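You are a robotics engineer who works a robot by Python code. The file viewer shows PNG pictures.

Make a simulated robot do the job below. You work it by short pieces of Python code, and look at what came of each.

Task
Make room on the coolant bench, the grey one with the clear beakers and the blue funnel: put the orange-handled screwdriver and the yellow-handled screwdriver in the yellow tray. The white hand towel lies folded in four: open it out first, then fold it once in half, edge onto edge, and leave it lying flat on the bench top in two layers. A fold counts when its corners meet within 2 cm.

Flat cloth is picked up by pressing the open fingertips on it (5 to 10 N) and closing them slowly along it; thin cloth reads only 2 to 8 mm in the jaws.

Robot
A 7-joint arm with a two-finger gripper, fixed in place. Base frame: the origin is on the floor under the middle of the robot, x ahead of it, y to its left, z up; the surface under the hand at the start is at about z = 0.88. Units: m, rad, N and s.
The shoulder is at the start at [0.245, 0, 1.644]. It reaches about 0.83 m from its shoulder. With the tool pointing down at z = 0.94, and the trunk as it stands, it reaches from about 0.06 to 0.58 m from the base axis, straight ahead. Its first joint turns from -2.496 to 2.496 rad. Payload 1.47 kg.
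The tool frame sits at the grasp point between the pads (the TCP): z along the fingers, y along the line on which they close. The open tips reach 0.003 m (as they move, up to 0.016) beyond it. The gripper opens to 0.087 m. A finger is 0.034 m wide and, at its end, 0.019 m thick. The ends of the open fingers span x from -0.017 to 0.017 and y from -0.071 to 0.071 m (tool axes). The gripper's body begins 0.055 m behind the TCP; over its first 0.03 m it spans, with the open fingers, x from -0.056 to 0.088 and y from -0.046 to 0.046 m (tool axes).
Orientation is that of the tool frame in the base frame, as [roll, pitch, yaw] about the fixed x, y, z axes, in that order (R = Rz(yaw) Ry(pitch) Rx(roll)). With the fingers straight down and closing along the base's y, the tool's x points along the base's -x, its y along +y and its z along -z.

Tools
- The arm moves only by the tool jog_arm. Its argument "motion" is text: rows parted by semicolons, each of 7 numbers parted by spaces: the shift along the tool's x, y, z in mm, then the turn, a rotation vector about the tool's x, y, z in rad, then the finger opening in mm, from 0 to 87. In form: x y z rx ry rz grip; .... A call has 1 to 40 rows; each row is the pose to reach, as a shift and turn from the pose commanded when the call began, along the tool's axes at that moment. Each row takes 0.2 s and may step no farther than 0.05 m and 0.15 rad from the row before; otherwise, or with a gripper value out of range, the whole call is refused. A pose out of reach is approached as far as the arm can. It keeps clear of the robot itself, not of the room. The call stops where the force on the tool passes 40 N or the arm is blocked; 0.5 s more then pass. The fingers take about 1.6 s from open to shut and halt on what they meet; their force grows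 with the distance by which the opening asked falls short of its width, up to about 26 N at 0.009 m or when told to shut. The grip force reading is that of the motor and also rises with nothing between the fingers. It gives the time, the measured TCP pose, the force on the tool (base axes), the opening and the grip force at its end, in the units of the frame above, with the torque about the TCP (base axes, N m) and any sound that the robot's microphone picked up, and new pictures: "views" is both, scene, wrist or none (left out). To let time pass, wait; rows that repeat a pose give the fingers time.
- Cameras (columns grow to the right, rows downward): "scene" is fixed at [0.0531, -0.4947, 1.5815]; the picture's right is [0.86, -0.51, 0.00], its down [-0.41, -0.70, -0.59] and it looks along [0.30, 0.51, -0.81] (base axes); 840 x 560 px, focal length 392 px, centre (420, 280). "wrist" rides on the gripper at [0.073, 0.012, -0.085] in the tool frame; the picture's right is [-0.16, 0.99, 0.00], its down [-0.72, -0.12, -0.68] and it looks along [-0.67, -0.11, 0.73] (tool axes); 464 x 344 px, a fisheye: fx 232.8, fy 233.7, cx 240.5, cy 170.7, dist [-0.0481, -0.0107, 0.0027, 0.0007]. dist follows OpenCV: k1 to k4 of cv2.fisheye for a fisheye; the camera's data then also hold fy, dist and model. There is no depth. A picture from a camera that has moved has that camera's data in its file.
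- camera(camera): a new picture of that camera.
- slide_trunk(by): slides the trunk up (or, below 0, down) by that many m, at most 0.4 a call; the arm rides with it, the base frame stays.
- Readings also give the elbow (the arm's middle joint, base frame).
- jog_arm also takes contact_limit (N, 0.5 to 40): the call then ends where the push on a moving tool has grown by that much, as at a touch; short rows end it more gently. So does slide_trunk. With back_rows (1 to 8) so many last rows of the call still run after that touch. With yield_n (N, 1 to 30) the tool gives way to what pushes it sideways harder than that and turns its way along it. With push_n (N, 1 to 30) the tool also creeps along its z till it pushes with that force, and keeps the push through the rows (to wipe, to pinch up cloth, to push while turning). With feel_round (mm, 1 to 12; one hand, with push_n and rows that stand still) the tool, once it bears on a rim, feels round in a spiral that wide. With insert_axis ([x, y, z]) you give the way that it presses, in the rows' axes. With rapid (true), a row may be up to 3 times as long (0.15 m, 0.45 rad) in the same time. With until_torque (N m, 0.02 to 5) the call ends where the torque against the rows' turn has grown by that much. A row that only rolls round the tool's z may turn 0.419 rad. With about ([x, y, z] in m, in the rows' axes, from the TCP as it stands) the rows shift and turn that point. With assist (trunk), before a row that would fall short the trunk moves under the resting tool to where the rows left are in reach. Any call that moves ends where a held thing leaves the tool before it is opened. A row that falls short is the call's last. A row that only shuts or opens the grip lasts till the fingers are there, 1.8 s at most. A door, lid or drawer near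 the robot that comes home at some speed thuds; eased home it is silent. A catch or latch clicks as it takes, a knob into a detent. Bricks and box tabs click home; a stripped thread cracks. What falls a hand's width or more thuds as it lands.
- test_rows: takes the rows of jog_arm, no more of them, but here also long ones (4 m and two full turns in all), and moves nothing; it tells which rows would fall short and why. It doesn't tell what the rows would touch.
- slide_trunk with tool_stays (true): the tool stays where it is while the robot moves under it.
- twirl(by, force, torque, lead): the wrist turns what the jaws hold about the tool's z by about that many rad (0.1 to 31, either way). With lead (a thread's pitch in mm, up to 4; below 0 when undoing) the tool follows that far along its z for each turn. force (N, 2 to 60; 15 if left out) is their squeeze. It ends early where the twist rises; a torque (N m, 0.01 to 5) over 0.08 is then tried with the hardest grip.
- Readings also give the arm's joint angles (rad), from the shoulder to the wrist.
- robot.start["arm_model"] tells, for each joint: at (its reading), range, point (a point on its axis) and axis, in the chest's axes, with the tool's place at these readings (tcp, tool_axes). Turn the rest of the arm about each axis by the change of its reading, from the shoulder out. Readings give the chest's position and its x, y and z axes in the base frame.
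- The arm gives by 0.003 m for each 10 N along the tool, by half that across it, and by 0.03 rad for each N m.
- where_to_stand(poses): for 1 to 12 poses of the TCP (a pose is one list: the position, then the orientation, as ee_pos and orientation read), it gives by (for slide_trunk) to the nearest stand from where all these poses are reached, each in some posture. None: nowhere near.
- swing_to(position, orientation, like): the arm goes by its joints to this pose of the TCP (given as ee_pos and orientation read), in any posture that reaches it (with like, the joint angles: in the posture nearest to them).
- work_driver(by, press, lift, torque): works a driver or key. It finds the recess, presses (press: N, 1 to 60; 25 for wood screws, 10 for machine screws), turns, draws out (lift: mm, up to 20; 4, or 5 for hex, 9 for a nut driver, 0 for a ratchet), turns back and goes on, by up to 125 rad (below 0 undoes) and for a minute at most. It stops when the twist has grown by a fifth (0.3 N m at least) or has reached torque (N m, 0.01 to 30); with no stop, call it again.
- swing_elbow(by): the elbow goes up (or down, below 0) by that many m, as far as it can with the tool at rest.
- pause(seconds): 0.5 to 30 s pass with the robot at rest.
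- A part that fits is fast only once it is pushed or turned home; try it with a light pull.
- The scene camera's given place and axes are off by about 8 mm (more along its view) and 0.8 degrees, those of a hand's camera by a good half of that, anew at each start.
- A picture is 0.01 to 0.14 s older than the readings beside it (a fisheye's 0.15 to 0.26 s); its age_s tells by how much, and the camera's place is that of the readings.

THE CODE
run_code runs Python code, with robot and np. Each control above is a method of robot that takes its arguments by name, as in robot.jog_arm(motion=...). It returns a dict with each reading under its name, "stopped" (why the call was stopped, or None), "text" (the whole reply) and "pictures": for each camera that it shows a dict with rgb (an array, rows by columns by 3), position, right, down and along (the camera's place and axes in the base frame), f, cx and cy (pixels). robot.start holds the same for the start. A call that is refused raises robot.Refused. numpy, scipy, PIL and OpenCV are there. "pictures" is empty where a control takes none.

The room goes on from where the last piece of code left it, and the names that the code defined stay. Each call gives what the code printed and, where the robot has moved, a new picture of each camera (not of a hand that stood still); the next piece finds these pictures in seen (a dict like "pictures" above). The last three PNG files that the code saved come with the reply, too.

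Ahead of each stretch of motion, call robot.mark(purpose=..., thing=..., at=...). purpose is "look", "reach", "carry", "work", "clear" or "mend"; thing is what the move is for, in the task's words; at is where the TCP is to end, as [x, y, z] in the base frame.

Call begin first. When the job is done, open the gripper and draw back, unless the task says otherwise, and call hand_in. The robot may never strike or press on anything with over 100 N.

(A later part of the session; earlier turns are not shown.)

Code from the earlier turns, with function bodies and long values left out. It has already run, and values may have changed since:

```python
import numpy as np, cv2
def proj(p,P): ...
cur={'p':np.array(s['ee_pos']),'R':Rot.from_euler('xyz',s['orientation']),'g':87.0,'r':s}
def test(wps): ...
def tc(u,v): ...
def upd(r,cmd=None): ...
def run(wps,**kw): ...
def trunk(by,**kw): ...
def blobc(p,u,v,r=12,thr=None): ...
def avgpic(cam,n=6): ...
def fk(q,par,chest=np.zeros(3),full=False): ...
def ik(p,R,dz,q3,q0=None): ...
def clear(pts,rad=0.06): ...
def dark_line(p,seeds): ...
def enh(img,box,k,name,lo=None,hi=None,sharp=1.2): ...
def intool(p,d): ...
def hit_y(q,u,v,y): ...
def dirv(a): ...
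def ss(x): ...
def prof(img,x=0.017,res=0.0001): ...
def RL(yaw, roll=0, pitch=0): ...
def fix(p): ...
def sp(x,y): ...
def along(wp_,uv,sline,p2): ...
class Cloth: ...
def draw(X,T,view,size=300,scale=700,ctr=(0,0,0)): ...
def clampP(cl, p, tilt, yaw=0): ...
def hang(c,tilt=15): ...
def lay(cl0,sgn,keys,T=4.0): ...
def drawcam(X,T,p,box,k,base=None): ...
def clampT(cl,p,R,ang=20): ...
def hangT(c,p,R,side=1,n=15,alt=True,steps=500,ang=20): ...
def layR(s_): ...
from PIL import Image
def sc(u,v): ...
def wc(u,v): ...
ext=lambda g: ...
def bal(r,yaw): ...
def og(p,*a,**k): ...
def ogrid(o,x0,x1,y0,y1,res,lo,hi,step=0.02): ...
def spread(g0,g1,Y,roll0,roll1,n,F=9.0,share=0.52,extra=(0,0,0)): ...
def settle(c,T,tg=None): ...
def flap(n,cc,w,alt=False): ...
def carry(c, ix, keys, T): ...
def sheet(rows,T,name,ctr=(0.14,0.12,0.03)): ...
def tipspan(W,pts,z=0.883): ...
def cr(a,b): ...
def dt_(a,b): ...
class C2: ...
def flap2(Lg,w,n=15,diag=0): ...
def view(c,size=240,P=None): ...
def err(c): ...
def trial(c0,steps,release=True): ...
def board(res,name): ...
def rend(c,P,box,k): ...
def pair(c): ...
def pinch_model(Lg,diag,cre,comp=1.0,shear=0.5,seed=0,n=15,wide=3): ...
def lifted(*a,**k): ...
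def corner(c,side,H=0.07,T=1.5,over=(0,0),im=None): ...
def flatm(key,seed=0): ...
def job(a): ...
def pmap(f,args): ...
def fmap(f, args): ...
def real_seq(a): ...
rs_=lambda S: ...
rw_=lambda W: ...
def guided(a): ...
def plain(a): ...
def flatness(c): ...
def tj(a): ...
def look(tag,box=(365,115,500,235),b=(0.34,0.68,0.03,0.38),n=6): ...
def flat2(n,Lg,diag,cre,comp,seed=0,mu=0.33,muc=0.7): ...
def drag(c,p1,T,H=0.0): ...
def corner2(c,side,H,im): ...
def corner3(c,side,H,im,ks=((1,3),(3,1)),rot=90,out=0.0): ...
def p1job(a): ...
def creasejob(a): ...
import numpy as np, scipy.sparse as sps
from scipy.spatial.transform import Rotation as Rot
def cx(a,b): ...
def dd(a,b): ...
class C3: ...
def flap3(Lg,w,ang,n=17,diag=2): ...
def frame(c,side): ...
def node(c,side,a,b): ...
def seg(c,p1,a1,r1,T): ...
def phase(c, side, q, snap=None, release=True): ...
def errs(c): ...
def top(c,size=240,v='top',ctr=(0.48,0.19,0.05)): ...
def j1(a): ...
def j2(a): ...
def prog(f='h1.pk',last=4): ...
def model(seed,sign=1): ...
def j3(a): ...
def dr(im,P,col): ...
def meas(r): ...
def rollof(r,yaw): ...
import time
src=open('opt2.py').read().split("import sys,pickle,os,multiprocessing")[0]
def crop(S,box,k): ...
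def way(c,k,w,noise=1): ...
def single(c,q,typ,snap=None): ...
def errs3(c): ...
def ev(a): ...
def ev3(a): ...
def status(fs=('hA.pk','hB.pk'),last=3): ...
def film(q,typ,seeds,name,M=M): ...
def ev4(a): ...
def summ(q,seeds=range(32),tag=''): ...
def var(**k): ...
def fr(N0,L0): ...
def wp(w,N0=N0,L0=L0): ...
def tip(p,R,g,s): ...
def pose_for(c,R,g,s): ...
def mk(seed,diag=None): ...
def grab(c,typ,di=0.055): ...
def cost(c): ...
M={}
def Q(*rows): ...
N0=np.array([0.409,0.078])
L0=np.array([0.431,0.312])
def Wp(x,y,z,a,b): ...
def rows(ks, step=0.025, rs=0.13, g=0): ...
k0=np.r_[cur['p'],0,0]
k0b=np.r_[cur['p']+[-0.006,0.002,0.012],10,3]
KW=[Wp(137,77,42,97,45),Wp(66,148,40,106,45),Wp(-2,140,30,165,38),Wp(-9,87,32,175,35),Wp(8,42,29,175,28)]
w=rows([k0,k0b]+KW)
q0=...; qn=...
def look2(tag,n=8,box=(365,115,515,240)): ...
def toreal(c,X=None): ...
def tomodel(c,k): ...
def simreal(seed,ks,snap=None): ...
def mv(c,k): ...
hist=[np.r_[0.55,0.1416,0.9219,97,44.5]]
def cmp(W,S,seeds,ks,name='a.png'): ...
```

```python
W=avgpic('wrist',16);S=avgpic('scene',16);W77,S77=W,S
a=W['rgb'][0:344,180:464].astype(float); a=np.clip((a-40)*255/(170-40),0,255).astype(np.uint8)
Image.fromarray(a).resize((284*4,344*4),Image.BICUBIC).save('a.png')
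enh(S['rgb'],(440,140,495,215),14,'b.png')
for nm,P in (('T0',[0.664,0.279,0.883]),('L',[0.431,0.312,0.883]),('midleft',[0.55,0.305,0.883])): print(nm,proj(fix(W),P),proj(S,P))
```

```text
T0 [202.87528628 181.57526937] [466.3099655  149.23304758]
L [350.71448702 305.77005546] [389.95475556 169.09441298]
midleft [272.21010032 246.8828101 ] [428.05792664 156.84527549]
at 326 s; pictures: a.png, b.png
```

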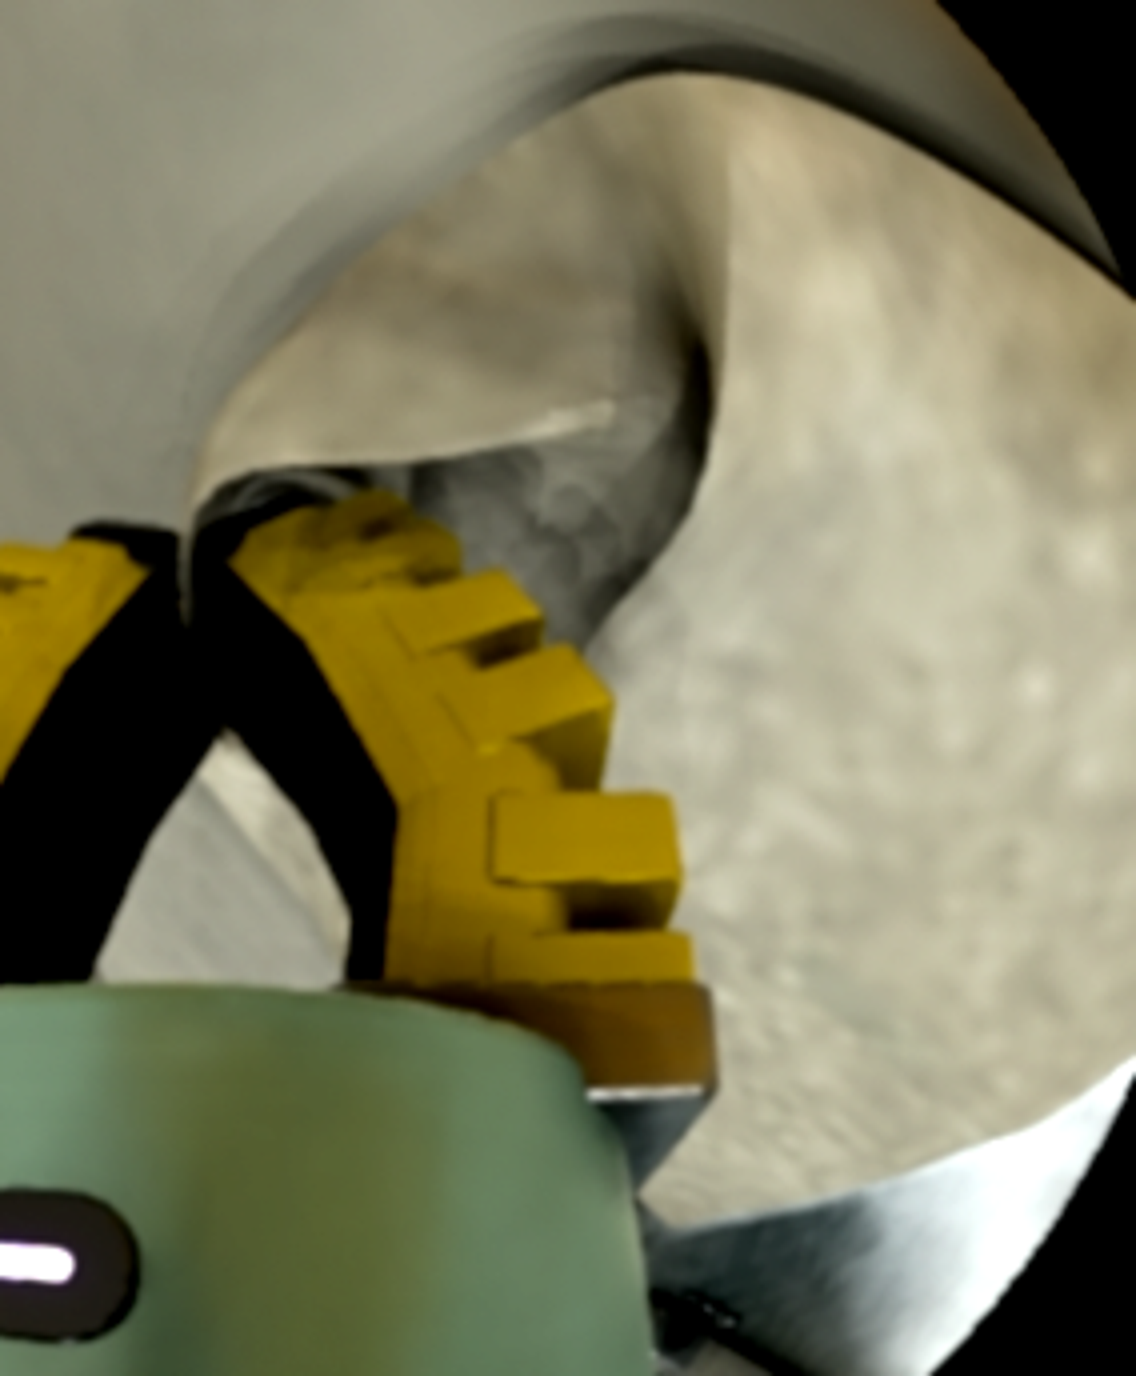

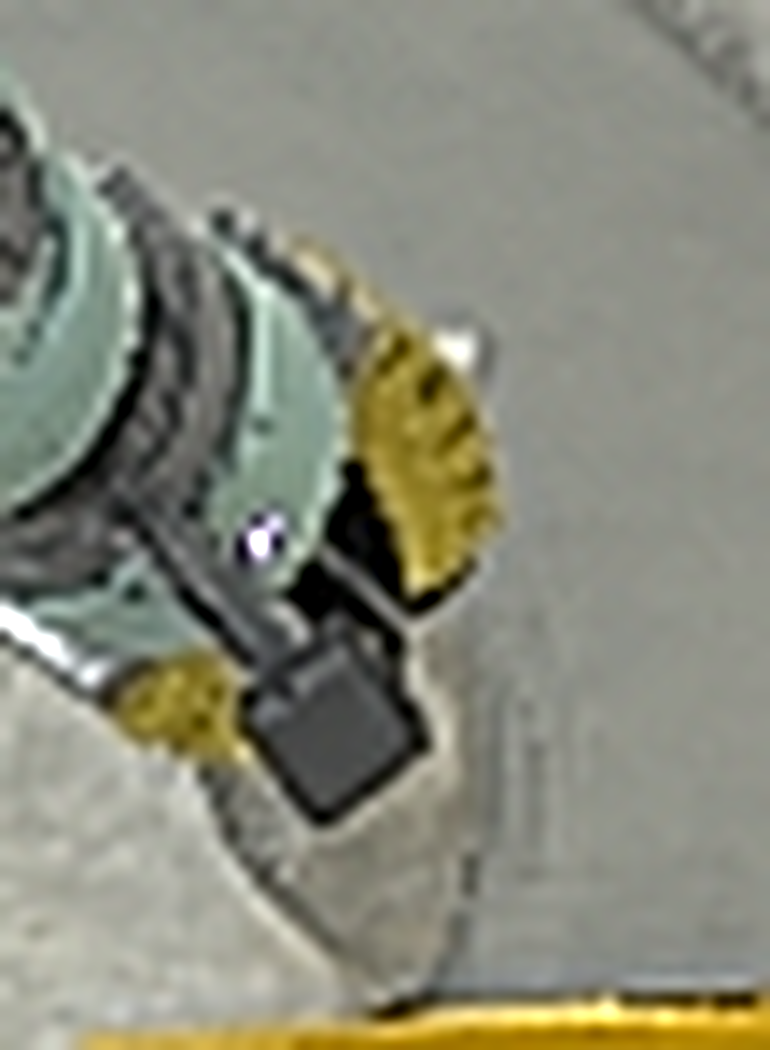

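```python
base=src[:src.index('def model(seed')]
base=base.replace("M=s.kb*(th-s.th0+0.004*w)*l","M=s.kb*(th-s.th0+s.bd*w)*l").replace("s.n=n;s.comp=comp;","s.bd=0.004 if Lg<0.013 else 0.002;s.hand=None;s.muf=1.0;s.n=n;s.comp=comp;")
base=base.replace("        jn=np.maximum(-X[2]/dt-V[2],0);V[2]+=jn","""        if s.hand is not None:
            p,R,p0,R0=s.hand;Q=R.T@(X+dt*V-p[:,None]);u=np.abs(Q[0]);v=np.abs(Q[1])
            i=np.nonzero((u<0.049)&(v<0.0185)&(Q[2]>-0.0185)&s.free)[0]
            if len(i):
                Dm=HN@np.stack([u[i],v[i],Q[2,i]])-HD;j=Dm.argmax(0);d_=Dm[j,np.arange(len(i))];k=d_<0
                if k.any():
                    i=i[k];q=Q[:,i];nl=HN[j[k]].T*np.stack([np.sign(q[0]),np.sign(q[1]),np.ones(len(i))]);nw=R@nl
                    vh=((R-R0)@q+(p-p0)[:,None])/dt;rv=V[:,i]-vh;vn=dd(rv,nw)
                    j_=np.minimum(-d_[k]/dt,np.maximum(-vn,0)+0.15);vt=rv-nw*vn;st=np.sqrt(dd(vt,vt))+1e-9
                    V[:,i]+=nw*j_-vt*np.minimum(s.muf*j_/st,1)
        jn=np.maximum(-X[2]/dt-V[2],0);V[2]+=jn""")
fing='''
_P=np.array([(0.001,-0.010),(0.0133,-0.016),(0.026,-0.004),(0.040,0.025),(0.046,0.055)])
HN=[];HD=[]
for a,b in zip(_P[:-1],_P[1:]):
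    t=(b-a)/np.linalg.norm(b-a);nn=np.array([t[1],-t[0]]);HN.append([nn[0],0,nn[1]]);HD.append(nn@a+0.001)
HN.append([0,1,0]);HD.append(0.018);HN=np.array(HN);HD=np.array(HD)[:,None]
def node(c,side,a,b): n=c.n;return (n-1-a)*n+(b if side==0 else n-1-b)
def frame(c,side):
    n=c.n;N=c.x[0,:2].copy();L=c.x[n-1,:2].copy();o,t=(N,L) if side==0 else (L,N)
    ey=(t-o)/np.linalg.norm(t-o);ex=np.array([ey[1],-ey[0]])*(1 if side==0 else -1);return o,ex,ey
def mk(seed,**kw):
    r=np.random.RandomState(seed);fine=kw.pop('fine',seed%2==1)
    P=dict(Lg=r.uniform(0.010,0.019),diag=[2,1,0,1][(seed//2)%4],cre=r.uniform(0.6,2.2),comp=np.exp(r.uniform(np.log(0.04),np.log(0.5))),shear=np.exp(r.uniform(np.log(0.03),np.log(0.5))),muc=r.uniform(0.45,0.85),mu=r.uniform(0.22,0.38));P.update(kw)
    c=C3(n=21 if fine else 17,dt=4e-4 if fine else 5e-4,seed=seed,org=(0,0),**P);c.par=P
    u=c.uv-0.119;a=0.0065-0.018*(u[:,1]+0.119);b=0.001
    c.X[0]-=a*np.tanh(u[:,0]/0.014);c.X[1]-=b*np.tanh(u[:,1]/0.014)
    c.X[2]+=np.maximum(np.sqrt(a*0.028)*np.exp(-(u[:,0]/0.013)**2),np.sqrt(b*0.028)*np.exp(-(u[:,1]/0.013)**2))
    th=np.radians(-5.4);Rz=np.array([[np.cos(th),-np.sin(th)],[np.sin(th),np.cos(th)]]);c.X[:2]=Rz@(c.X[:2]-c.X[:2,:1])+np.array([[0.409],[0.078]])
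    c.lp=np.linalg.norm(c.x[c.e0]-c.x[c.e1],axis=1);c.bend();c.damp=20;c.run(0.1);c.damp=2.5;c.rs=r
    h=c.h
    if c.n==21: ko,ki,nb,z0=2,4,2,-0.008
    else: ko,ki,nb,z0=2,3,2,-0.006
    kc=(ki+ko)/2;ks=[];loc=[]
    for k in range(ko,ki+1):
        for b in range(nb+1):
            z=z0+(ki-kc-abs(k-kc))*h*0.98;w=b*h-0.011
            ks.append((b,k));loc.append([-np.sign(k-kc)*(0.0018 if c.n==21 else h*0.45),-w,z])
    ix=np.array([node(c,0,*k) for k in ks]);x0=c.x[ix].copy();loc=np.array(loc)
    c.k0=np.array([0.622,0.1059,0.8982,0,0]);p,R=hp(c.k0[None]);c.P=ix;c.loc=loc;c.free=np.ones(c.N,bool);c.free[ix]=False
    x1=p[0]+loc@R[0].T;c.run(0.3,lambda f:x0+(x1-x0)*np.array([f,f,f**0.5]));return c
def hp(K):
    R=Rot.from_euler('yz',np.radians(np.c_[-K[:,4],K[:,3]-90])).as_matrix();return K[:,:3]-[0,0,0.882],R
def mv(c,k,v=0.15,fingers=True):
    k=np.array(k,float);T=0.1+np.linalg.norm(k[:3]-c.k0[:3])/v+0.15*np.radians(abs(k[3]-c.k0[3]))
    n=int(T/c.dt);f=np.arange(0,n+1)/n;f=f*f*(3-2*f)*0.5+0.5*f
    p,R=hp(c.k0+np.outer(f,k-c.k0));X=p[:,None]+np.einsum('kij,nj->kni',R,c.loc)
    for j in range(1,n+1):
        c.hand=(p[j],R[j],p[j-1],R[j-1]) if fingers else None;c.step(X[j])
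    c.k0=k;c.hand=(p[-1],R[-1],p[-1],R[-1]) if fingers else None
def hold(c,T):
    x=c.x[c.P].copy();c.run(T,lambda f:x)
def release(c):
    c.P=np.array([],int);c.hand=None;c.run(0.4)
def errs(c):
    out=[]
    for side in (0,1):
        o,ex,ey=frame(c,side);d=c.x[node(c,side,0,0),:2]-o;out+=[d@ex,d@ey]
    o,ex,ey=frame(c,0);k=int(round(0.06/c.h));d=c.x[node(c,0,k,k),:2]-o
    return np.r_[out,d@ex-k*c.h,d@ey-k*c.h]*1000
def cost(c):
    e=errs(c);a,b,m=np.hypot(e[0],e[1]),np.hypot(e[2],e[3]),np.hypot(e[4],e[5]);n=c.n
    N,L=c.x[0,:2],c.x[n-1,:2];w=238-np.linalg.norm(N-L)*1000
    f=lambda v:60*np.log1p(v/60)
    X=c.x.reshape(n,n,3);k=int(round(0.07/c.h));top=X[n//2+2:,k:];bot=X[:n//2-1,k:][::-1]
    dev=np.linalg.norm((top-bot)[...,:2],axis=2).mean()*1000
    return 0.25*f(a)+0.4*f(m)+f(b)+0.6*f(dev)+0.5*max(w,0)+0.3*max(c.x[:,2].max()*1000-20,0)
'''
M4={};exec(base+fing,M4)
H1=[k0b,np.r_[0.55,0.1416,0.9219,97,44.5]]
def cal(s):
    c=M4['mk'](s);n=c.n;T0=c.x[-1].copy()
    for k in H1: M4['mv'](c,k)
    return c.par,n,T0,c.x[-1].copy(),c.x[0].copy(),c.x[n-1].copy()
t=time.time();R=fmap(cal,range(60));print(time.time()-t)
for s,(p,n,T0,T,N_,L_) in enumerate(R): print(s,n,' '.join('%s=%.3g'%kv for kv in p.items()),'T0',(T0*1000).round(),'T',(T*1000).round(),'N',(N_[:2]*1000).round(),'L',(L_[:2]*1000).round())
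```

```text
0.807 mu=0.363 T0 [659. 291.   0.] T [662. 272.   0.] N [409.  78.] L [428. 312.]
4 17 Lg=0.0187 diag=0 cre=1.48 comp=0.467 shear=0.224 muc=0.729 mu=0.255 T0 [660. 292.   0.] T [658. 274.   0.] N [394.  82.] L [425. 316.]
5 21 Lg=0.012 diag=0 cre=1.99 comp=0.0674 shear=0.398 muc=0.645 mu=0.318 T0 [659. 291.   0.] T [660. 269.   0.] N [409.  78.] L [427. 313.]
6 17 Lg=0.018 diag=1 cre=1.13 comp=0.318 shear=0.0337 muc=0.493 mu=0.315 T0 [661. 293.   0.] T [661. 270.   0.] N [403.  77.] L [429. 313.]
7 21 Lg=0.0107 diag=1 cre=1.85 comp=0.121 shear=0.23 muc=0.841 mu=0.306 T0 [659. 291.   0.] T [662. 272.   0.] N [408.  78.] L [428. 313.]
8 17 Lg=0.0179 diag=2 cre=2.15 comp=0.359 shear=0.134 muc=0.543 mu=0.222 T0 [659. 291.   0.] T [658. 270.   0.] N [398.  82.] L [427. 314.]
9 21 Lg=0.0101 diag=2 cre=1.4 comp=0.14 shear=0.0437 muc=0.507 mu=0.255 T0 [660. 292.   0.] T [662. 272.   0.] N [408.  78.] L [428. 313.]
10 17 Lg=0.0169 diag=1 cre=0.633 comp=0.198 shear=0.247 muc=0.649 mu=0.256 T0 [661. 296.   0.] T [658. 272.   0.] N [390.  83.] L [424. 319.]
11 21 Lg=0.0116 diag=1 cre=0.631 comp=0.129 shear=0.231 muc=0.618 mu=0.298 T0 [660. 291.  -0.] T [661. 272.  -0.] N [407.  77.] L [427. 314.]
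12 17 Lg=0.0114 diag=0 cre=1.78 comp=0.0778 shear=0.135 muc=0.456 mu=0.367 T0 [659. 291.   0.] T [658. 268.   0.] N [409.  78.] L [427. 313.]
13 21 Lg=0.017 diag=0 cre=0.98 comp=0.321 shear=0.454 muc=0.839 mu=0.293 T0 [661. 291.  -0.] T [642. 247.  -0.] N [396.  80.] L [426. 316.]
14 17 Lg=0.0146 diag=1 cre=1.84 comp=0.36 shear=0.0307 muc=0.574 mu=0.373 T0 [659. 292.   0.] T [661. 273.   0.] N [408.  78.] L [427. 313.]
15 21 Lg=0.0176 diag=1 cre=0.886 comp=0.0459 shear=0.083 muc=0.56 mu=0.305 T0 [660. 291.   0.] T [667. 271.   0.] N [393.  79.] L [433. 313.]
16 17 Lg=0.012 diag=2 cre=1.44 comp=0.161 shear=0.0341 muc=0.594 mu=0.256 T0 [660. 293.   0.] T [660. 268.   0.] N [408.  77.] L [428. 313.]
17 21 Lg=0.0127 diag=2 cre=1.45 comp=0.0649 shear=0.0363 muc=0.765 mu=0.325 T0 [659. 291.   0.] T [662. 275.   0.] N [409.  78.] L [428. 313.]
18 17 Lg=0.0159 diag=1 cre=1.41 comp=0.368 shear=0.05 muc=0.791 mu=0.34 T0 [660. 292.   0.] T [662. 273.   0.] N [407.  78.] L [428. 313.]
19 21 Lg=0.0109 diag=1 cre=1.82 comp=0.0746 shear=0.0442 muc=0.583 mu=0.233 T0 [660. 291.   0.] T [663. 274.   0.] N [409.  78.] L [429. 313.]
20 17 Lg=0.0153 diag=0 cre=2.04 comp=0.38 shear=0.298 muc=0.464 mu=0.331 T0 [660. 291.   0.] T [659. 270.   0.] N [407.  78.] L [427. 312.]
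21 21 Lg=0.0104 diag=0 cre=1.06 comp=0.247 shear=0.0319 muc=0.532 mu=0.228 T0 [660. 292.   0.] T [660. 268.   0.] N [408.  77.] L [427. 314.]
22 17 Lg=0.0119 diag=1 cre=1.37 comp=0.116 shear=0.336 muc=0.518 mu=0.274 T0 [660. 294.   0.] T [660. 270.   0.] N [408.  77.] L [427. 313.]
23 21 Lg=0.0147 diag=1 cre=2.12 comp=0.277 shear=0.0664 muc=0.538 mu=0.33 T0 [659. 291.   0.] T [659. 263.   0.] N [408.  78.] L [428. 312.]
24 17 Lg=0.0186 diag=2 cre=1.72 comp=0.5 shear=0.0557 muc=0.594 mu=0.338 T0 [659. 292.   0.] T [661. 274.   0.] N [407.  78.] L [427. 313.]
25 21 Lg=0.0178 diag=2 cre=1.53 comp=0.0809 shear=0.0506 muc=0.614 mu=0.239 T0 [659. 291.   0.] T [662. 275.   0.] N [401.  79.] L [428. 313.]
26 17 Lg=0.0128 diag=1 cre=1.43 comp=0.278 shear=0.276 muc=0.798 mu=0.25 T0 [659. 297.  -0.] T [659. 273.  -0.] N [408.  77.] L [425. 314.]
27 21 Lg=0.0138 diag=1 cre=1.9 comp=0.256 shear=0.345 muc=0.603 mu=0.377 T0 [659. 291.   0.] T [658. 262.   0.] N [408.  78.] L [427. 312.]
28 17 Lg=0.0166 diag=0 cre=1.5 comp=0.0548 shear=0.0918 muc=0.763 mu=0.302 T0 [659. 291.  -0.] T [658. 268.  -0.] N [411.  78.] L [427. 313.]
29 21 Lg=0.0178 diag=0 cre=1.06 comp=0.0481 shear=0.257 muc=0.631 mu=0.307 T0 [660. 291.   0.] T [662. 274.   0.] N [401.  79.] L [427. 313.]
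30 17 Lg=0.0158 diag=1 cre=1.21 comp=0.213 shear=0.0475 muc=0.835 mu=0.275 T0 [660. 292.   0.] T [663. 271.   0.] N [404.  77.] L [429. 313.]
31 21 Lg=0.0126 diag=1 cre=2.13 comp=0.28 shear=0.482 muc=0.533 mu=0.242 T0 [660. 291.   0.] T [660. 266.   0.] N [393.  86.] L [429. 319.]
32 17 Lg=0.0177 diag=2 cre=1.2 comp=0.163 shear=0.441 muc=0.745 mu=0.351 T0 [660. 292.  -0.] T [659. 269.  -0.] N [405.  77.] L [426. 313.]
33 21 Lg=0.0122 diag=2 cre=1.32 comp=0.113 shear=0.0624 muc=0.798 mu=0.25 T0 [660. 292.  -0.] T [662. 272.  -0.] N [408.  77.] L [428. 313.]
34 17 Lg=0.0103 diag=1 cre=1.85 comp=0.0506 shear=0.178 muc=0.456 mu=0.37 T0 [659. 291.   0.] T [661. 272.   0.] N [409.  78.] L [427. 313.]
35 21 Lg=0.0141 diag=1 cre=1.09 comp=0.0718 shear=0.0655 muc=0.777 mu=0.238 T0 [660. 292.   0.] T [664. 274.   0.] N [404.  77.] L [429. 313.]
36 17 Lg=0.0166 diag=0 cre=1.56 comp=0.443 shear=0.0449 muc=0.773 mu=0.278 T0 [660. 293.   0.] T [661. 273.   0.] N [406.  78.] L [427. 313.]
37 21 Lg=0.0185 diag=0 cre=1.34 comp=0.0651 shear=0.154 muc=0.698 mu=0.329 T0 [659. 290.   0.] T [660. 272.   0.] N [406.  78.] L [427. 313.]
38 17 Lg=0.0135 diag=1 cre=1.98 comp=0.434 shear=0.217 muc=0.703 mu=0.317 T0 [660. 291.   0.] T [660. 270.   0.] N [408.  77.] L [427. 312.]
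39 21 Lg=0.0149 diag=1 cre=1.88 comp=0.318 shear=0.0423 muc=0.691 mu=0.304 T0 [659. 291.  -0.] T [660. 265.  -0.] N [408.  78.] L [429. 312.]
40 17 Lg=0.0137 diag=2 cre=0.689 comp=0.293 shear=0.0673 muc=0.63 mu=0.269 T0 [662. 293.   0.] T [661. 273.   0.] N [406.  77.] L [426. 314.]
41 21 Lg=0.0123 diag=2 cre=0.674 comp=0.221 shear=0.0339 muc=0.497 mu=0.317 T0 [660. 292.   0.] T [661. 273.   0.] N [407.  77.] L [427. 314.]
42 17 Lg=0.0134 diag=1 cre=2.12 comp=0.254 shear=0.162 muc=0.512 mu=0.245 T0 [659. 291.   0.] T [660. 271.   0.] N [408.  78.] L [427. 312.]
43 21 Lg=0.011 diag=1 cre=1.57 comp=0.056 shear=0.059 muc=0.581 mu=0.357 T0 [659. 291.   0.] T [662. 277.   0.] N [409.  78.] L [427. 313.]
44 17 Lg=0.0175 diag=0 cre=0.768 comp=0.262 shear=0.0827 muc=0.594 mu=0.317 T0 [662. 293.   0.] T [658. 268.   0.] N [404.  78.] L [426. 314.]
45 21 Lg=0.0189 diag=0 cre=1.48 comp=0.0814 shear=0.0373 muc=0.628 mu=0.296 T0 [659. 290.   0.] T [657. 268.   0.] N [409.  79.] L [427. 313.]
46 17 Lg=0.0171 diag=1 cre=1.62 comp=0.075 shear=0.253 muc=0.575 mu=0.37 T0 [659. 291.   0.] T [662. 274.   0.] N [409.  78.] L [428. 313.]
47 21 Lg=0.011 diag=1 cre=2.16 comp=0.252 shear=0.0806 muc=0.733 mu=0.348 T0 [659. 291.   0.] T [662. 272.   0.] N [408.  78.] L [428. 313.]
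48 17 Lg=0.0102 diag=2 cre=2.03 comp=0.0821 shear=0.0696 muc=0.767 mu=0.272 T0 [659. 291.   0.] T [660. 269.   0.] N [409.  78.] L [427. 313.]
49 21 Lg=0.0127 diag=2 cre=0.995 comp=0.415 shear=0.369 muc=0.723 mu=0.311 T0 [661. 291.   0.] T [649. 244.   0.] N [401.  77.] L [427. 314.]
50 17 Lg=0.0145 diag=1 cre=0.965 comp=0.0763 shear=0.0915 muc=0.601 mu=0.379 T0 [659. 291.   0.] T [663. 273.   0.] N [409.  78.] L [428. 313.]
51 21 Lg=0.0161 diag=1 cre=0.672 comp=0.0952 shear=0.184 muc=0.564 mu=0.372 T0 [660. 292.   0.] T [662. 265.   0.] N [404.  77.] L [429. 314.]
52 17 Lg=0.0174 diag=0 cre=0.642 comp=0.0681 shear=0.171 muc=0.489 mu=0.319 T0 [661. 292.   0.] T [658. 266.   0.] N [405.  77.] L [427. 314.]
53 21 Lg=0.0176 diag=0 cre=1.5 comp=0.126 shear=0.0808 muc=0.684 mu=0.306 T0 [659. 291.   0.] T [660. 274.   0.] N [408.  78.] L [427. 313.]
54 17 Lg=0.0138 diag=1 cre=1.18 comp=0.0638 shear=0.129 muc=0.453 mu=0.375 T0 [659. 291.  -0.] T [662. 273.  -0.] N [409.  78.] L [428. 313.]
55 21 Lg=0.0108 diag=1 cre=2.15 comp=0.136 shear=0.0594 muc=0.662 mu=0.266 T0 [659. 291.   0.] T [662. 270.   0.] N [408.  78.] L [428. 313.]
56 17 Lg=0.0189 diag=2 cre=1.13 comp=0.219 shear=0.0521 muc=0.592 mu=0.35 T0 [660. 293.   0.] T [662. 275.   0.] N [406.  77.] L [428. 314.]
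57 21 Lg=0.0108 diag=2 cre=0.969 comp=0.113 shear=0.0719 muc=0.676 mu=0.307 T0 [660. 291.   0.] T [662. 273.   0.] N [408.  77.] L [428. 313.]
58 17 Lg=0.0133 diag=1 cre=1.32 comp=0.14 shear=0.0371 muc=0.679 mu=0.266 T0 [660. 294.   0.] T [662. 271.   0.] N [408.  77.] L [429. 313.]
59 21 Lg=0.0183 diag=1 cre=0.853 comp=0.357 shear=0.038 muc=0.679 mu=0.265 T0 [662. 292.   0.] T [661. 263.   0.] N [389.  82.] L [429. 316.]
at 326 s; pictures: none, as the robot has not moved
```

```python
mk5='''
def mk(seed,**kw):
    r=np.random.RandomState(seed);n=[13,17,21,13,15,11][seed%6]
    P=dict(n=n,dt=r.choice([2.5e-4,4e-4]),Lg=r.uniform(0.008,0.019),diag=r.choice([0,1,2]),cre=r.uniform(0.4,2.0),comp=r.choice([0.4,1.0]),shear=r.choice([0.3,1.0]),muc=r.uniform(0.45,0.85),mu=r.uniform(0.22,0.4));P.update(kw)
    c=C3(seed=seed,org=(0,0),**P);c.par=P
    u=c.uv-0.119;a=0.0065-0.018*(u[:,1]+0.119);b=0.001
    c.X[0]-=a*np.tanh(u[:,0]/0.014);c.X[1]-=b*np.tanh(u[:,1]/0.014)
    c.X[2]+=np.maximum(np.sqrt(a*0.028)*np.exp(-(u[:,0]/0.013)**2),np.sqrt(b*0.028)*np.exp(-(u[:,1]/0.013)**2))
    th=np.radians(-5.4);Rz=np.array([[np.cos(th),-np.sin(th)],[np.sin(th),np.cos(th)]]);c.X[:2]=Rz@(c.X[:2]-c.X[:2,:1])+np.array([[0.409],[0.078]])
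    c.lp=np.linalg.norm(c.x[c.e0]-c.x[c.e1],axis=1);c.bend();c.damp=40;c.run(0.08);c.damp=2.5;c.rs=r
    h=c.h;kc=int(round(0.040/h));nb=int(0.029/h);ks=[];loc=[]
    for k in (kc-1,kc,kc+1):
        lat=0.0018 if h<0.0145 else 0.0018+(h-0.014)*1.2;dz=np.sqrt(h*h-lat*lat)
        for b in range(nb+1):
            ks.append((b,k));loc.append([-np.sign(k-kc)*lat,-(b*h-0.011),0.004-dz*abs(k-kc)])
    ix=np.array([node(c,0,*k) for k in ks]);x0=c.x[ix].copy();loc=np.array(loc)
    c.k0=np.array([0.622,0.1059,0.8982,0,0]);p,R=hp(c.k0[None]);c.P=ix;c.loc=loc;c.free=np.ones(c.N,bool);c.free[ix]=False
    x1=p[0]+loc@R[0].T;c.run(0.3,lambda f:x0+(x1-x0)*np.array([f,f,f**0.5]));return c
'''
M4={};exec(base+fing+mk5,M4)
t=time.time();R=fmap(cal,range(120));print(time.time()-t)
rowsC=[]
for s,(p,n,T0,T,N_,L_) in enumerate(R):
    d=np.linalg.norm(T[:2]-[0.635,0.212]); rowsC.append((d,s))
for d,s in sorted(rowsC)[:30]:
    p,n,T0,T,N_,L_=R[s]; print(s,round(d*1000),' '.join('%s=%.3g'%kv for kv in p.items()),'T0',(T0*1000).round(),'T',(T*1000).round(),'N',(N_[:2]*1000).round(),'L',(L_[:2]*1000).round())
```

```text
46.67834758758545
20 19 n=21 dt=0.0004 Lg=0.0178 diag=0 cre=1.92 comp=0.4 shear=1 muc=0.706 mu=0.391 T0 [660. 291.   0.] T [642. 230.   0.] N [392.  76.] L [427. 309.]
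115 20 n=17 dt=0.00025 Lg=0.0112 diag=2 cre=1.06 comp=1 shear=0.3 muc=0.741 mu=0.254 T0 [664. 282.   0.] T [651. 224.   0.] N [392.  75.] L [433. 310.]
49 20 n=17 dt=0.00025 Lg=0.0132 diag=1 cre=1.88 comp=0.4 shear=0.3 muc=0.723 mu=0.322 T0 [664. 282.  -0.] T [647. 228.   0.] N [395.  81.] L [431. 317.]
38 21 n=21 dt=0.0004 Lg=0.0179 diag=0 cre=1.83 comp=1 shear=1 muc=0.812 mu=0.314 T0 [660. 290.   0.] T [631. 233.   0.] N [404.  55.] L [412. 293.]
25 22 n=17 dt=0.00025 Lg=0.0157 diag=1 cre=0.558 comp=1 shear=0.3 muc=0.51 mu=0.267 T0 [662. 283.   0.] T [643. 232.   0.] N [391.  77.] L [423. 314.]
44 22 n=21 dt=0.00025 Lg=0.0128 diag=1 cre=1.59 comp=0.4 shear=0.3 muc=0.594 mu=0.33 T0 [660. 290.   0.] T [642. 233.   0.] N [395.  77.] L [425. 314.]
99 24 n=13 dt=0.0004 Lg=0.0159 diag=0 cre=1.72 comp=0.4 shear=0.3 muc=0.773 mu=0.322 T0 [660. 289.   0.] T [644. 234.   0.] N [406.  44.] L [414. 283.]
32 24 n=21 dt=0.0004 Lg=0.00866 diag=2 cre=1.29 comp=0.4 shear=1 muc=0.745 mu=0.367 T0 [660. 291.   0.] T [650. 231.   0.] N [395.  77.] L [434. 313.]
7 24 n=17 dt=0.0004 Lg=0.0105 diag=2 cre=1.1 comp=1 shear=1 muc=0.841 mu=0.317 T0 [664. 283.  -0.] T [656. 225.  -0.] N [392.  77.] L [437. 312.]
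103 25 n=17 dt=0.0004 Lg=0.0109 diag=1 cre=0.486 comp=0.4 shear=1 muc=0.642 mu=0.236 T0 [664. 283.   0.] T [650. 231.   0.] N [387.  83.] L [431. 319.]
109 25 n=17 dt=0.00025 Lg=0.015 diag=1 cre=1.52 comp=1 shear=1 muc=0.76 mu=0.347 T0 [664. 281.   0.] T [643. 236.   0.] N [396.  73.] L [420. 310.]
63 25 n=13 dt=0.00025 Lg=0.0133 diag=2 cre=0.515 comp=0.4 shear=0.3 muc=0.749 mu=0.361 T0 [661. 287.   0.] T [630. 237.   0.] N [403.  53.] L [403. 291.]
67 26 n=17 dt=0.0004 Lg=0.0163 diag=1 cre=1.5 comp=1 shear=1 muc=0.474 mu=0.29 T0 [663. 283.  -0.] T [632. 238.  -0.] N [382.  78.] L [409. 316.]
108 27 n=13 dt=0.0004 Lg=0.018 diag=2 cre=1.38 comp=0.4 shear=0.3 muc=0.579 mu=0.268 T0 [660. 289.  -0.] T [644. 237.   0.] N [404.  63.] L [419. 301.]
31 27 n=17 dt=0.00025 Lg=0.00832 diag=2 cre=1.63 comp=0.4 shear=0.3 muc=0.533 mu=0.245 T0 [664. 282.   0.] T [655. 230.   0.] N [388.  80.] L [435. 314.]
73 27 n=17 dt=0.00025 Lg=0.0114 diag=2 cre=1.22 comp=1 shear=1 muc=0.647 mu=0.259 T0 [664. 281.   0.] T [635. 239.  11.] N [382.  73.] L [411. 310.]
43 28 n=17 dt=0.00025 Lg=0.0135 diag=1 cre=0.613 comp=0.4 shear=1 muc=0.581 mu=0.375 T0 [664. 282.   0.] T [651. 235.   0.] N [396.  80.] L [430. 316.]
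26 29 n=21 dt=0.0004 Lg=0.0158 diag=0 cre=1.63 comp=1 shear=1 muc=0.798 mu=0.254 T0 [660. 291.  -0.] T [630. 240.   0.] N [422.  39.] L [402. 276.]
104 30 n=21 dt=0.0004 Lg=0.00937 diag=2 cre=1.09 comp=0.4 shear=0.3 muc=0.85 mu=0.237 T0 [660. 291.   0.] T [646. 240.   0.] N [387.  80.] L [432. 314.]
76 30 n=15 dt=0.0004 Lg=0.0137 diag=0 cre=0.936 comp=1 shear=1 muc=0.494 mu=0.393 T0 [660. 292.   0.] T [639. 242.   0.] N [394.  57.] L [425. 294.]
30 33 n=13 dt=0.0004 Lg=0.0181 diag=1 cre=1.46 comp=1 shear=0.3 muc=0.835 mu=0.282 T0 [659. 287.   0.] T [630. 244.   0.] N [391.  82.] L [413. 320.]
117 33 n=13 dt=0.00025 Lg=0.0167 diag=1 cre=0.77 comp=1 shear=1 muc=0.525 mu=0.388 T0 [653. 291.   0.] T [623. 243.   0.] N [399.  65.] L [403. 304.]
35 34 n=11 dt=0.0004 Lg=0.0129 diag=1 cre=0.794 comp=0.4 shear=1 muc=0.728 mu=0.313 T0 [661. 281.   0.] T [601. 213.   0.] N [410.  55.] L [395. 293.]
57 35 n=13 dt=0.0004 Lg=0.0147 diag=2 cre=1.06 comp=0.4 shear=0.3 muc=0.676 mu=0.318 T0 [661. 289.   0.] T [640. 246.   0.] N [397.  74.] L [417. 312.]
80 35 n=21 dt=0.0004 Lg=0.0154 diag=2 cre=0.648 comp=0.4 shear=1 muc=0.803 mu=0.353 T0 [661. 291.   0.] T [646. 245.   0.] N [397.  79.] L [425. 316.]
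53 35 n=11 dt=0.0004 Lg=0.0155 diag=1 cre=1.13 comp=0.4 shear=0.3 muc=0.684 mu=0.316 T0 [662. 281.   0.] T [602. 224.   0.] N [409.  49.] L [385. 286.]
118 36 n=15 dt=0.00025 Lg=0.00926 diag=1 cre=0.494 comp=0.4 shear=1 muc=0.707 mu=0.389 T0 [653. 294.   0.] T [641. 248.   0.] N [389.  90.] L [423. 326.]
93 38 n=13 dt=0.0004 Lg=0.0144 diag=0 cre=0.892 comp=1 shear=0.3 muc=0.664 mu=0.339 T0 [661. 289.   0.] T [653. 245.   6.] N [401.  69.] L [428. 305.]
27 38 n=13 dt=0.0004 Lg=0.0133 diag=0 cre=1.15 comp=0.4 shear=1 muc=0.568 mu=0.371 T0 [661. 289.   0.] T [619. 247.   4.] N [418.  26.] L [386. 263.]
98 40 n=21 dt=0.00025 Lg=0.0116 diag=1 cre=1.65 comp=1 shear=0.3 muc=0.498 mu=0.29 T0 [660. 289.  -0.] T [652. 248.  -0.] N [400.  84.] L [427. 321.]
at 326 s; pictures: none, as the robot has not moved
```

```python
def state(s,H=None):
    c=M4['mk'](s)
    for k in (H1 if H is None else H): M4['mv'](c,k)
    return c
def cmpX(W,S,Xs,name,labels=None):
    box=(370,125,510,235);sz=(310,230)
    cols=[np.vstack([cv2.resize(W['rgb'],sz),cv2.resize(S['rgb'][box[1]:box[3],box[0]:box[2]],sz,interpolation=cv2.INTER_CUBIC),np.zeros((230,310,3),np.uint8)])]
    for j,(X,T) in enumerate(Xs):
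        X=X+[0,0,0.883];T2=T[:,::-1]
        top=np.full((230,310,3),90,np.uint8);top[:,40:270]=draw(X,T,'top',size=230,scale=700,ctr=(0.52,0.19,0))
        if labels: cv2.putText(top,str(labels[j]),(2,14),0,0.5,(255,255,0),1)
        cols.append(np.vstack([cv2.resize(drawcam(X,T2,fix(W),(0,0,464,344),1),sz),cv2.resize(drawcam(X,T2,S,box,4),sz),top]))
    Image.fromarray(np.hstack(cols)).save(name)
ss=[20,115,49,25,44,32,7,103,109,43]
Xs=fmap(lambda s:(lambda c:(c.x.copy(),c.T))(state(s)),ss)
cmpX(W77,S77,Xs[:5],'a.png',ss[:5]);cmpX(W77,S77,Xs[5:],'b.png',ss[5:])
```

```text
at 326 s; pictures: a.png, b.png
```

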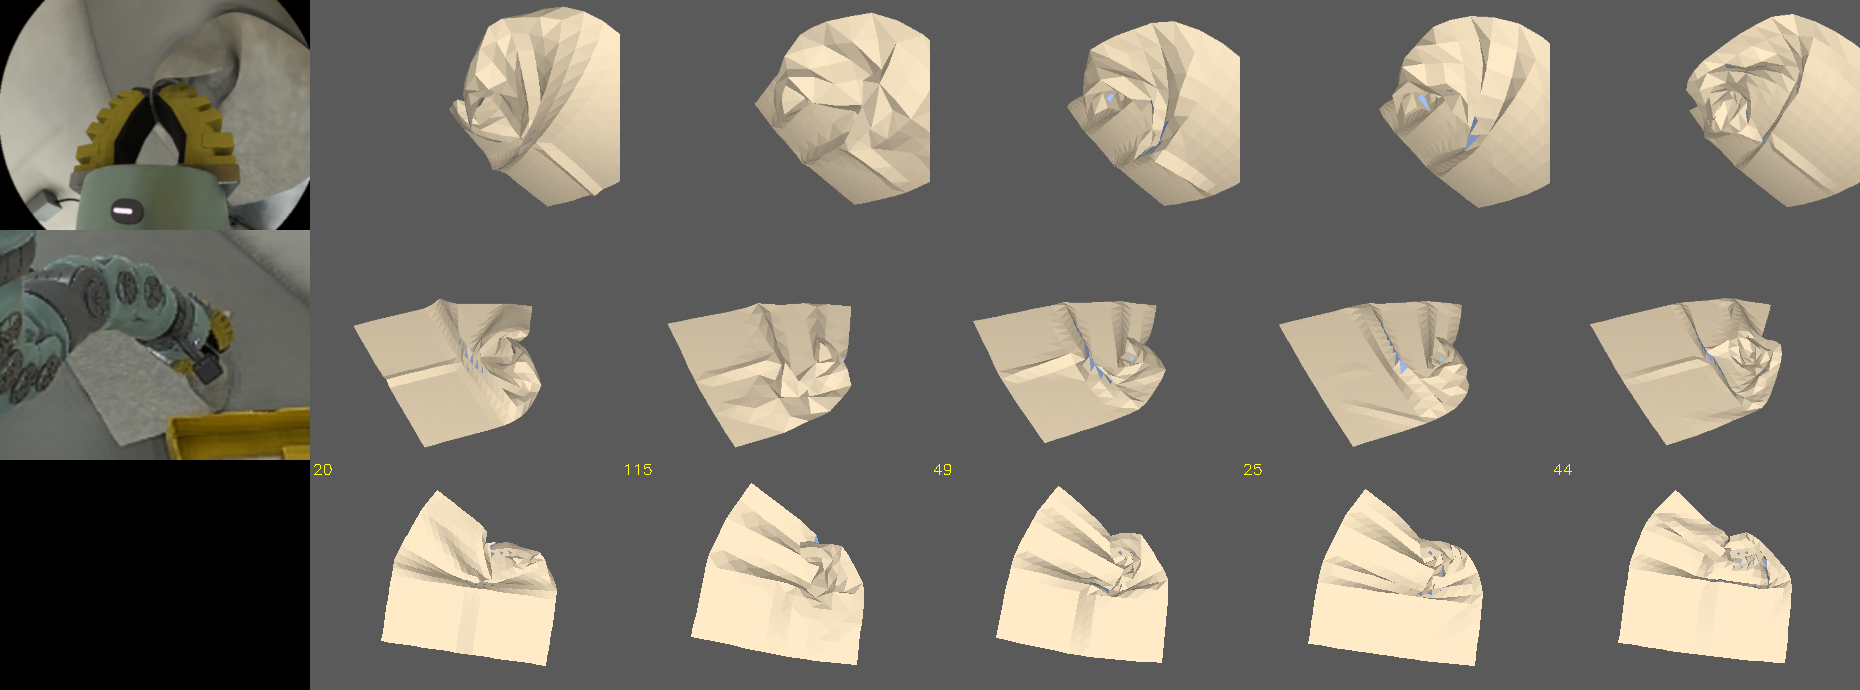

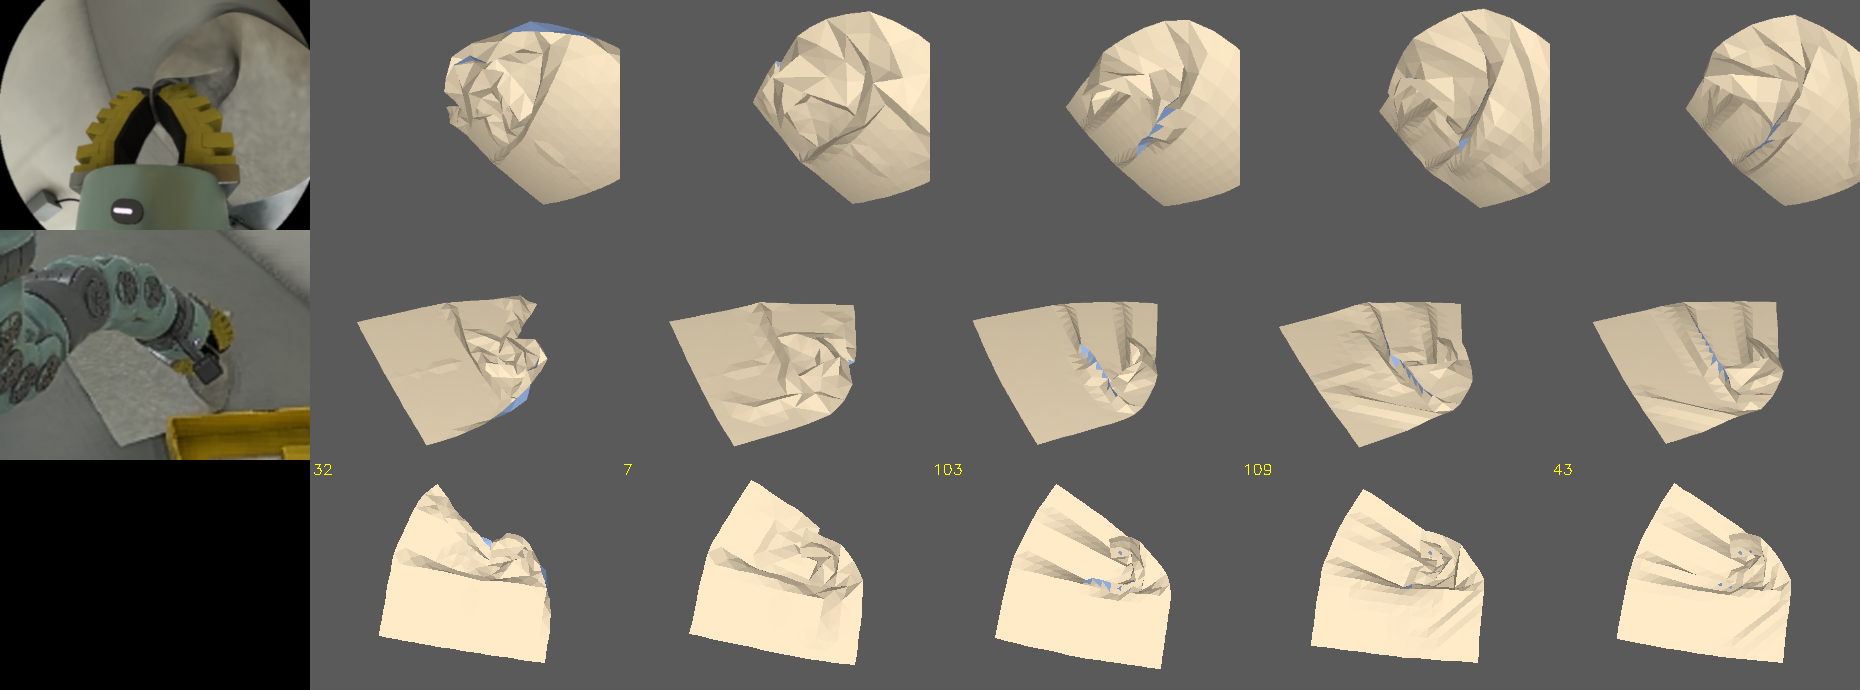

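```python
mk6=mk5.replace("n=[13,17,21,13,15,11][seed%6]","n=[17,21,17,15,19,13,17,21][seed%8]").replace("dt=r.choice([2.5e-4,4e-4])","dt=r.choice([3e-4,4e-4])").replace("comp=r.choice([0.4,1.0]),shear=r.choice([0.3,1.0])","comp=r.uniform(0.35,1.0),shear=r.uniform(0.3,1.0)").replace("Lg=r.uniform(0.008,0.019)","Lg=r.uniform(0.009,0.018)")
M4={};exec(base+fing+mk6,M4)
def cal2(s):
    c=state(s);n=c.n;T,N_,L_=c.x[-1],c.x[0],c.x[n-1]
    d=np.array([np.linalg.norm(T[:2]-[0.637,0.215]),np.linalg.norm(N_[:2]-[0.400,0.078]),np.linalg.norm(L_[:2]-[0.430,0.313])])*1000
    sc=np.sqrt((d[0]/20)**2+(d[1]/10)**2+(d[2]/8)**2)
    if not np.isfinite(sc): return 99,d,None
    return sc,d,(c.__dict__ if sc<2.3 else None)
t=time.time();RC=fmap(cal2,range(560));print(time.time()-t)
order=np.argsort([x[0] for x in RC]);ENS=[RC[i][2] for i in order[:32] if RC[i][2] is not None]
for i in order[:32]:
    if RC[i][2]: print(i,round(RC[i][0],2),RC[i][1].round(),' '.join('%s=%.3g'%kv for kv in RC[i][2]['par'].items()))
del RC
```

```text
273.3323459625244
223 0.61 [7. 4. 2.] n=21 dt=0.0003 Lg=0.0155 diag=2 cre=1.54 comp=0.375 shear=0.908 muc=0.743 mu=0.385
404 0.75 [8. 5. 3.] n=19 dt=0.0004 Lg=0.0128 diag=2 cre=1.83 comp=0.531 shear=0.337 muc=0.817 mu=0.305
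7 0.81 [11.  5.  2.] n=21 dt=0.0004 Lg=0.011 diag=2 cre=1.1 comp=0.82 shear=0.985 muc=0.665 mu=0.31
436 0.82 [15.  1.  3.] n=19 dt=0.0003 Lg=0.013 diag=1 cre=0.926 comp=0.422 shear=0.576 muc=0.665 mu=0.336
156 0.84 [9. 3. 5.] n=19 dt=0.0003 Lg=0.0171 diag=1 cre=0.82 comp=0.472 shear=0.64 muc=0.777 mu=0.368
71 0.91 [7. 6. 4.] n=21 dt=0.0004 Lg=0.0158 diag=0 cre=1.54 comp=0.46 shear=0.834 muc=0.529 mu=0.273
129 1.01 [20.  2.  1.] n=21 dt=0.0004 Lg=0.0133 diag=2 cre=1.37 comp=0.405 shear=0.982 muc=0.657 mu=0.38
105 1.02 [13.  3.  6.] n=21 dt=0.0003 Lg=0.012 diag=1 cre=1.77 comp=0.419 shear=0.675 muc=0.475 mu=0.273
276 1.07 [21.  1.  1.] n=19 dt=0.0003 Lg=0.0118 diag=1 cre=0.566 comp=0.686 shear=0.436 muc=0.763 mu=0.314
88 1.08 [17.  6.  0.] n=17 dt=0.0003 Lg=0.0145 diag=1 cre=1.25 comp=0.933 shear=0.79 muc=0.736 mu=0.349
47 1.1 [21.  3.  2.] n=21 dt=0.0004 Lg=0.0167 diag=0 cre=1.57 comp=0.578 shear=0.795 muc=0.77 mu=0.336
500 1.12 [22.  0.  2.] n=19 dt=0.0003 Lg=0.00967 diag=1 cre=1.47 comp=0.713 shear=0.36 muc=0.607 mu=0.309
514 1.16 [17.  6.  4.] n=17 dt=0.0003 Lg=0.0111 diag=1 cre=0.58 comp=0.461 shear=0.332 muc=0.504 mu=0.367
263 1.2 [15.  6.  6.] n=21 dt=0.0004 Lg=0.0112 diag=2 cre=1.31 comp=0.689 shear=0.942 muc=0.533 mu=0.398
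340 1.22 [23.  3.  2.] n=19 dt=0.0003 Lg=0.0116 diag=1 cre=1.27 comp=0.573 shear=0.646 muc=0.555 mu=0.281
388 1.22 [8. 7. 7.] n=19 dt=0.0003 Lg=0.0152 diag=1 cre=1.41 comp=0.509 shear=0.79 muc=0.621 mu=0.306
396 1.22 [20.  2.  5.] n=19 dt=0.0003 Lg=0.0103 diag=1 cre=1.72 comp=0.539 shear=0.31 muc=0.675 mu=0.353
66 1.24 [21.  4.  4.] n=17 dt=0.0003 Lg=0.0108 diag=2 cre=0.798 comp=0.563 shear=0.933 muc=0.819 mu=0.391
180 1.24 [9. 3. 9.] n=19 dt=0.0004 Lg=0.0177 diag=1 cre=1.51 comp=0.507 shear=0.951 muc=0.647 mu=0.29
537 1.27 [6. 8. 7.] n=21 dt=0.0003 Lg=0.0166 diag=0 cre=1.5 comp=0.481 shear=0.427 muc=0.527 mu=0.313
44 1.29 [23.  2.  4.] n=19 dt=0.0003 Lg=0.0129 diag=1 cre=1.59 comp=0.584 shear=0.552 muc=0.694 mu=0.291
278 1.29 [22.  6.  2.] n=17 dt=0.0003 Lg=0.0135 diag=1 cre=1.23 comp=0.83 shear=0.726 muc=0.554 mu=0.368
113 1.31 [25.  4.  2.] n=21 dt=0.0004 Lg=0.0101 diag=2 cre=1.83 comp=0.634 shear=0.389 muc=0.68 mu=0.371
32 1.31 [24.  2.  4.] n=17 dt=0.0004 Lg=0.00954 diag=2 cre=1.29 comp=0.971 shear=0.816 muc=0.776 mu=0.238
193 1.33 [ 6. 10.  7.] n=21 dt=0.0003 Lg=0.0116 diag=2 cre=1.04 comp=0.409 shear=0.898 muc=0.66 mu=0.328
351 1.33 [22.  6.  4.] n=21 dt=0.0003 Lg=0.00995 diag=2 cre=1.35 comp=0.512 shear=0.616 muc=0.743 mu=0.237
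192 1.36 [20.  8.  4.] n=17 dt=0.0003 Lg=0.00997 diag=2 cre=1.08 comp=0.956 shear=0.341 muc=0.628 mu=0.276
228 1.37 [26.  1.  3.] n=19 dt=0.0004 Lg=0.011 diag=1 cre=1.5 comp=0.575 shear=0.607 muc=0.686 mu=0.338
312 1.38 [23.  7.  2.] n=17 dt=0.0003 Lg=0.0121 diag=2 cre=1.06 comp=0.461 shear=0.906 muc=0.698 mu=0.298
516 1.39 [27.  4.  1.] n=19 dt=0.0004 Lg=0.0119 diag=2 cre=1.31 comp=0.865 shear=0.886 muc=0.667 mu=0.255
168 1.4 [23.  4.  6.] n=17 dt=0.0004 Lg=0.00983 diag=1 cre=0.795 comp=0.569 shear=0.893 muc=0.711 mu=0.352
546 1.44 [26.  4.  3.] n=17 dt=0.0003 Lg=0.0126 diag=2 cre=1.22 comp=0.732 shear=0.786 muc=0.772 mu=0.269
at 326 s; pictures: none, as the robot has not moved
```

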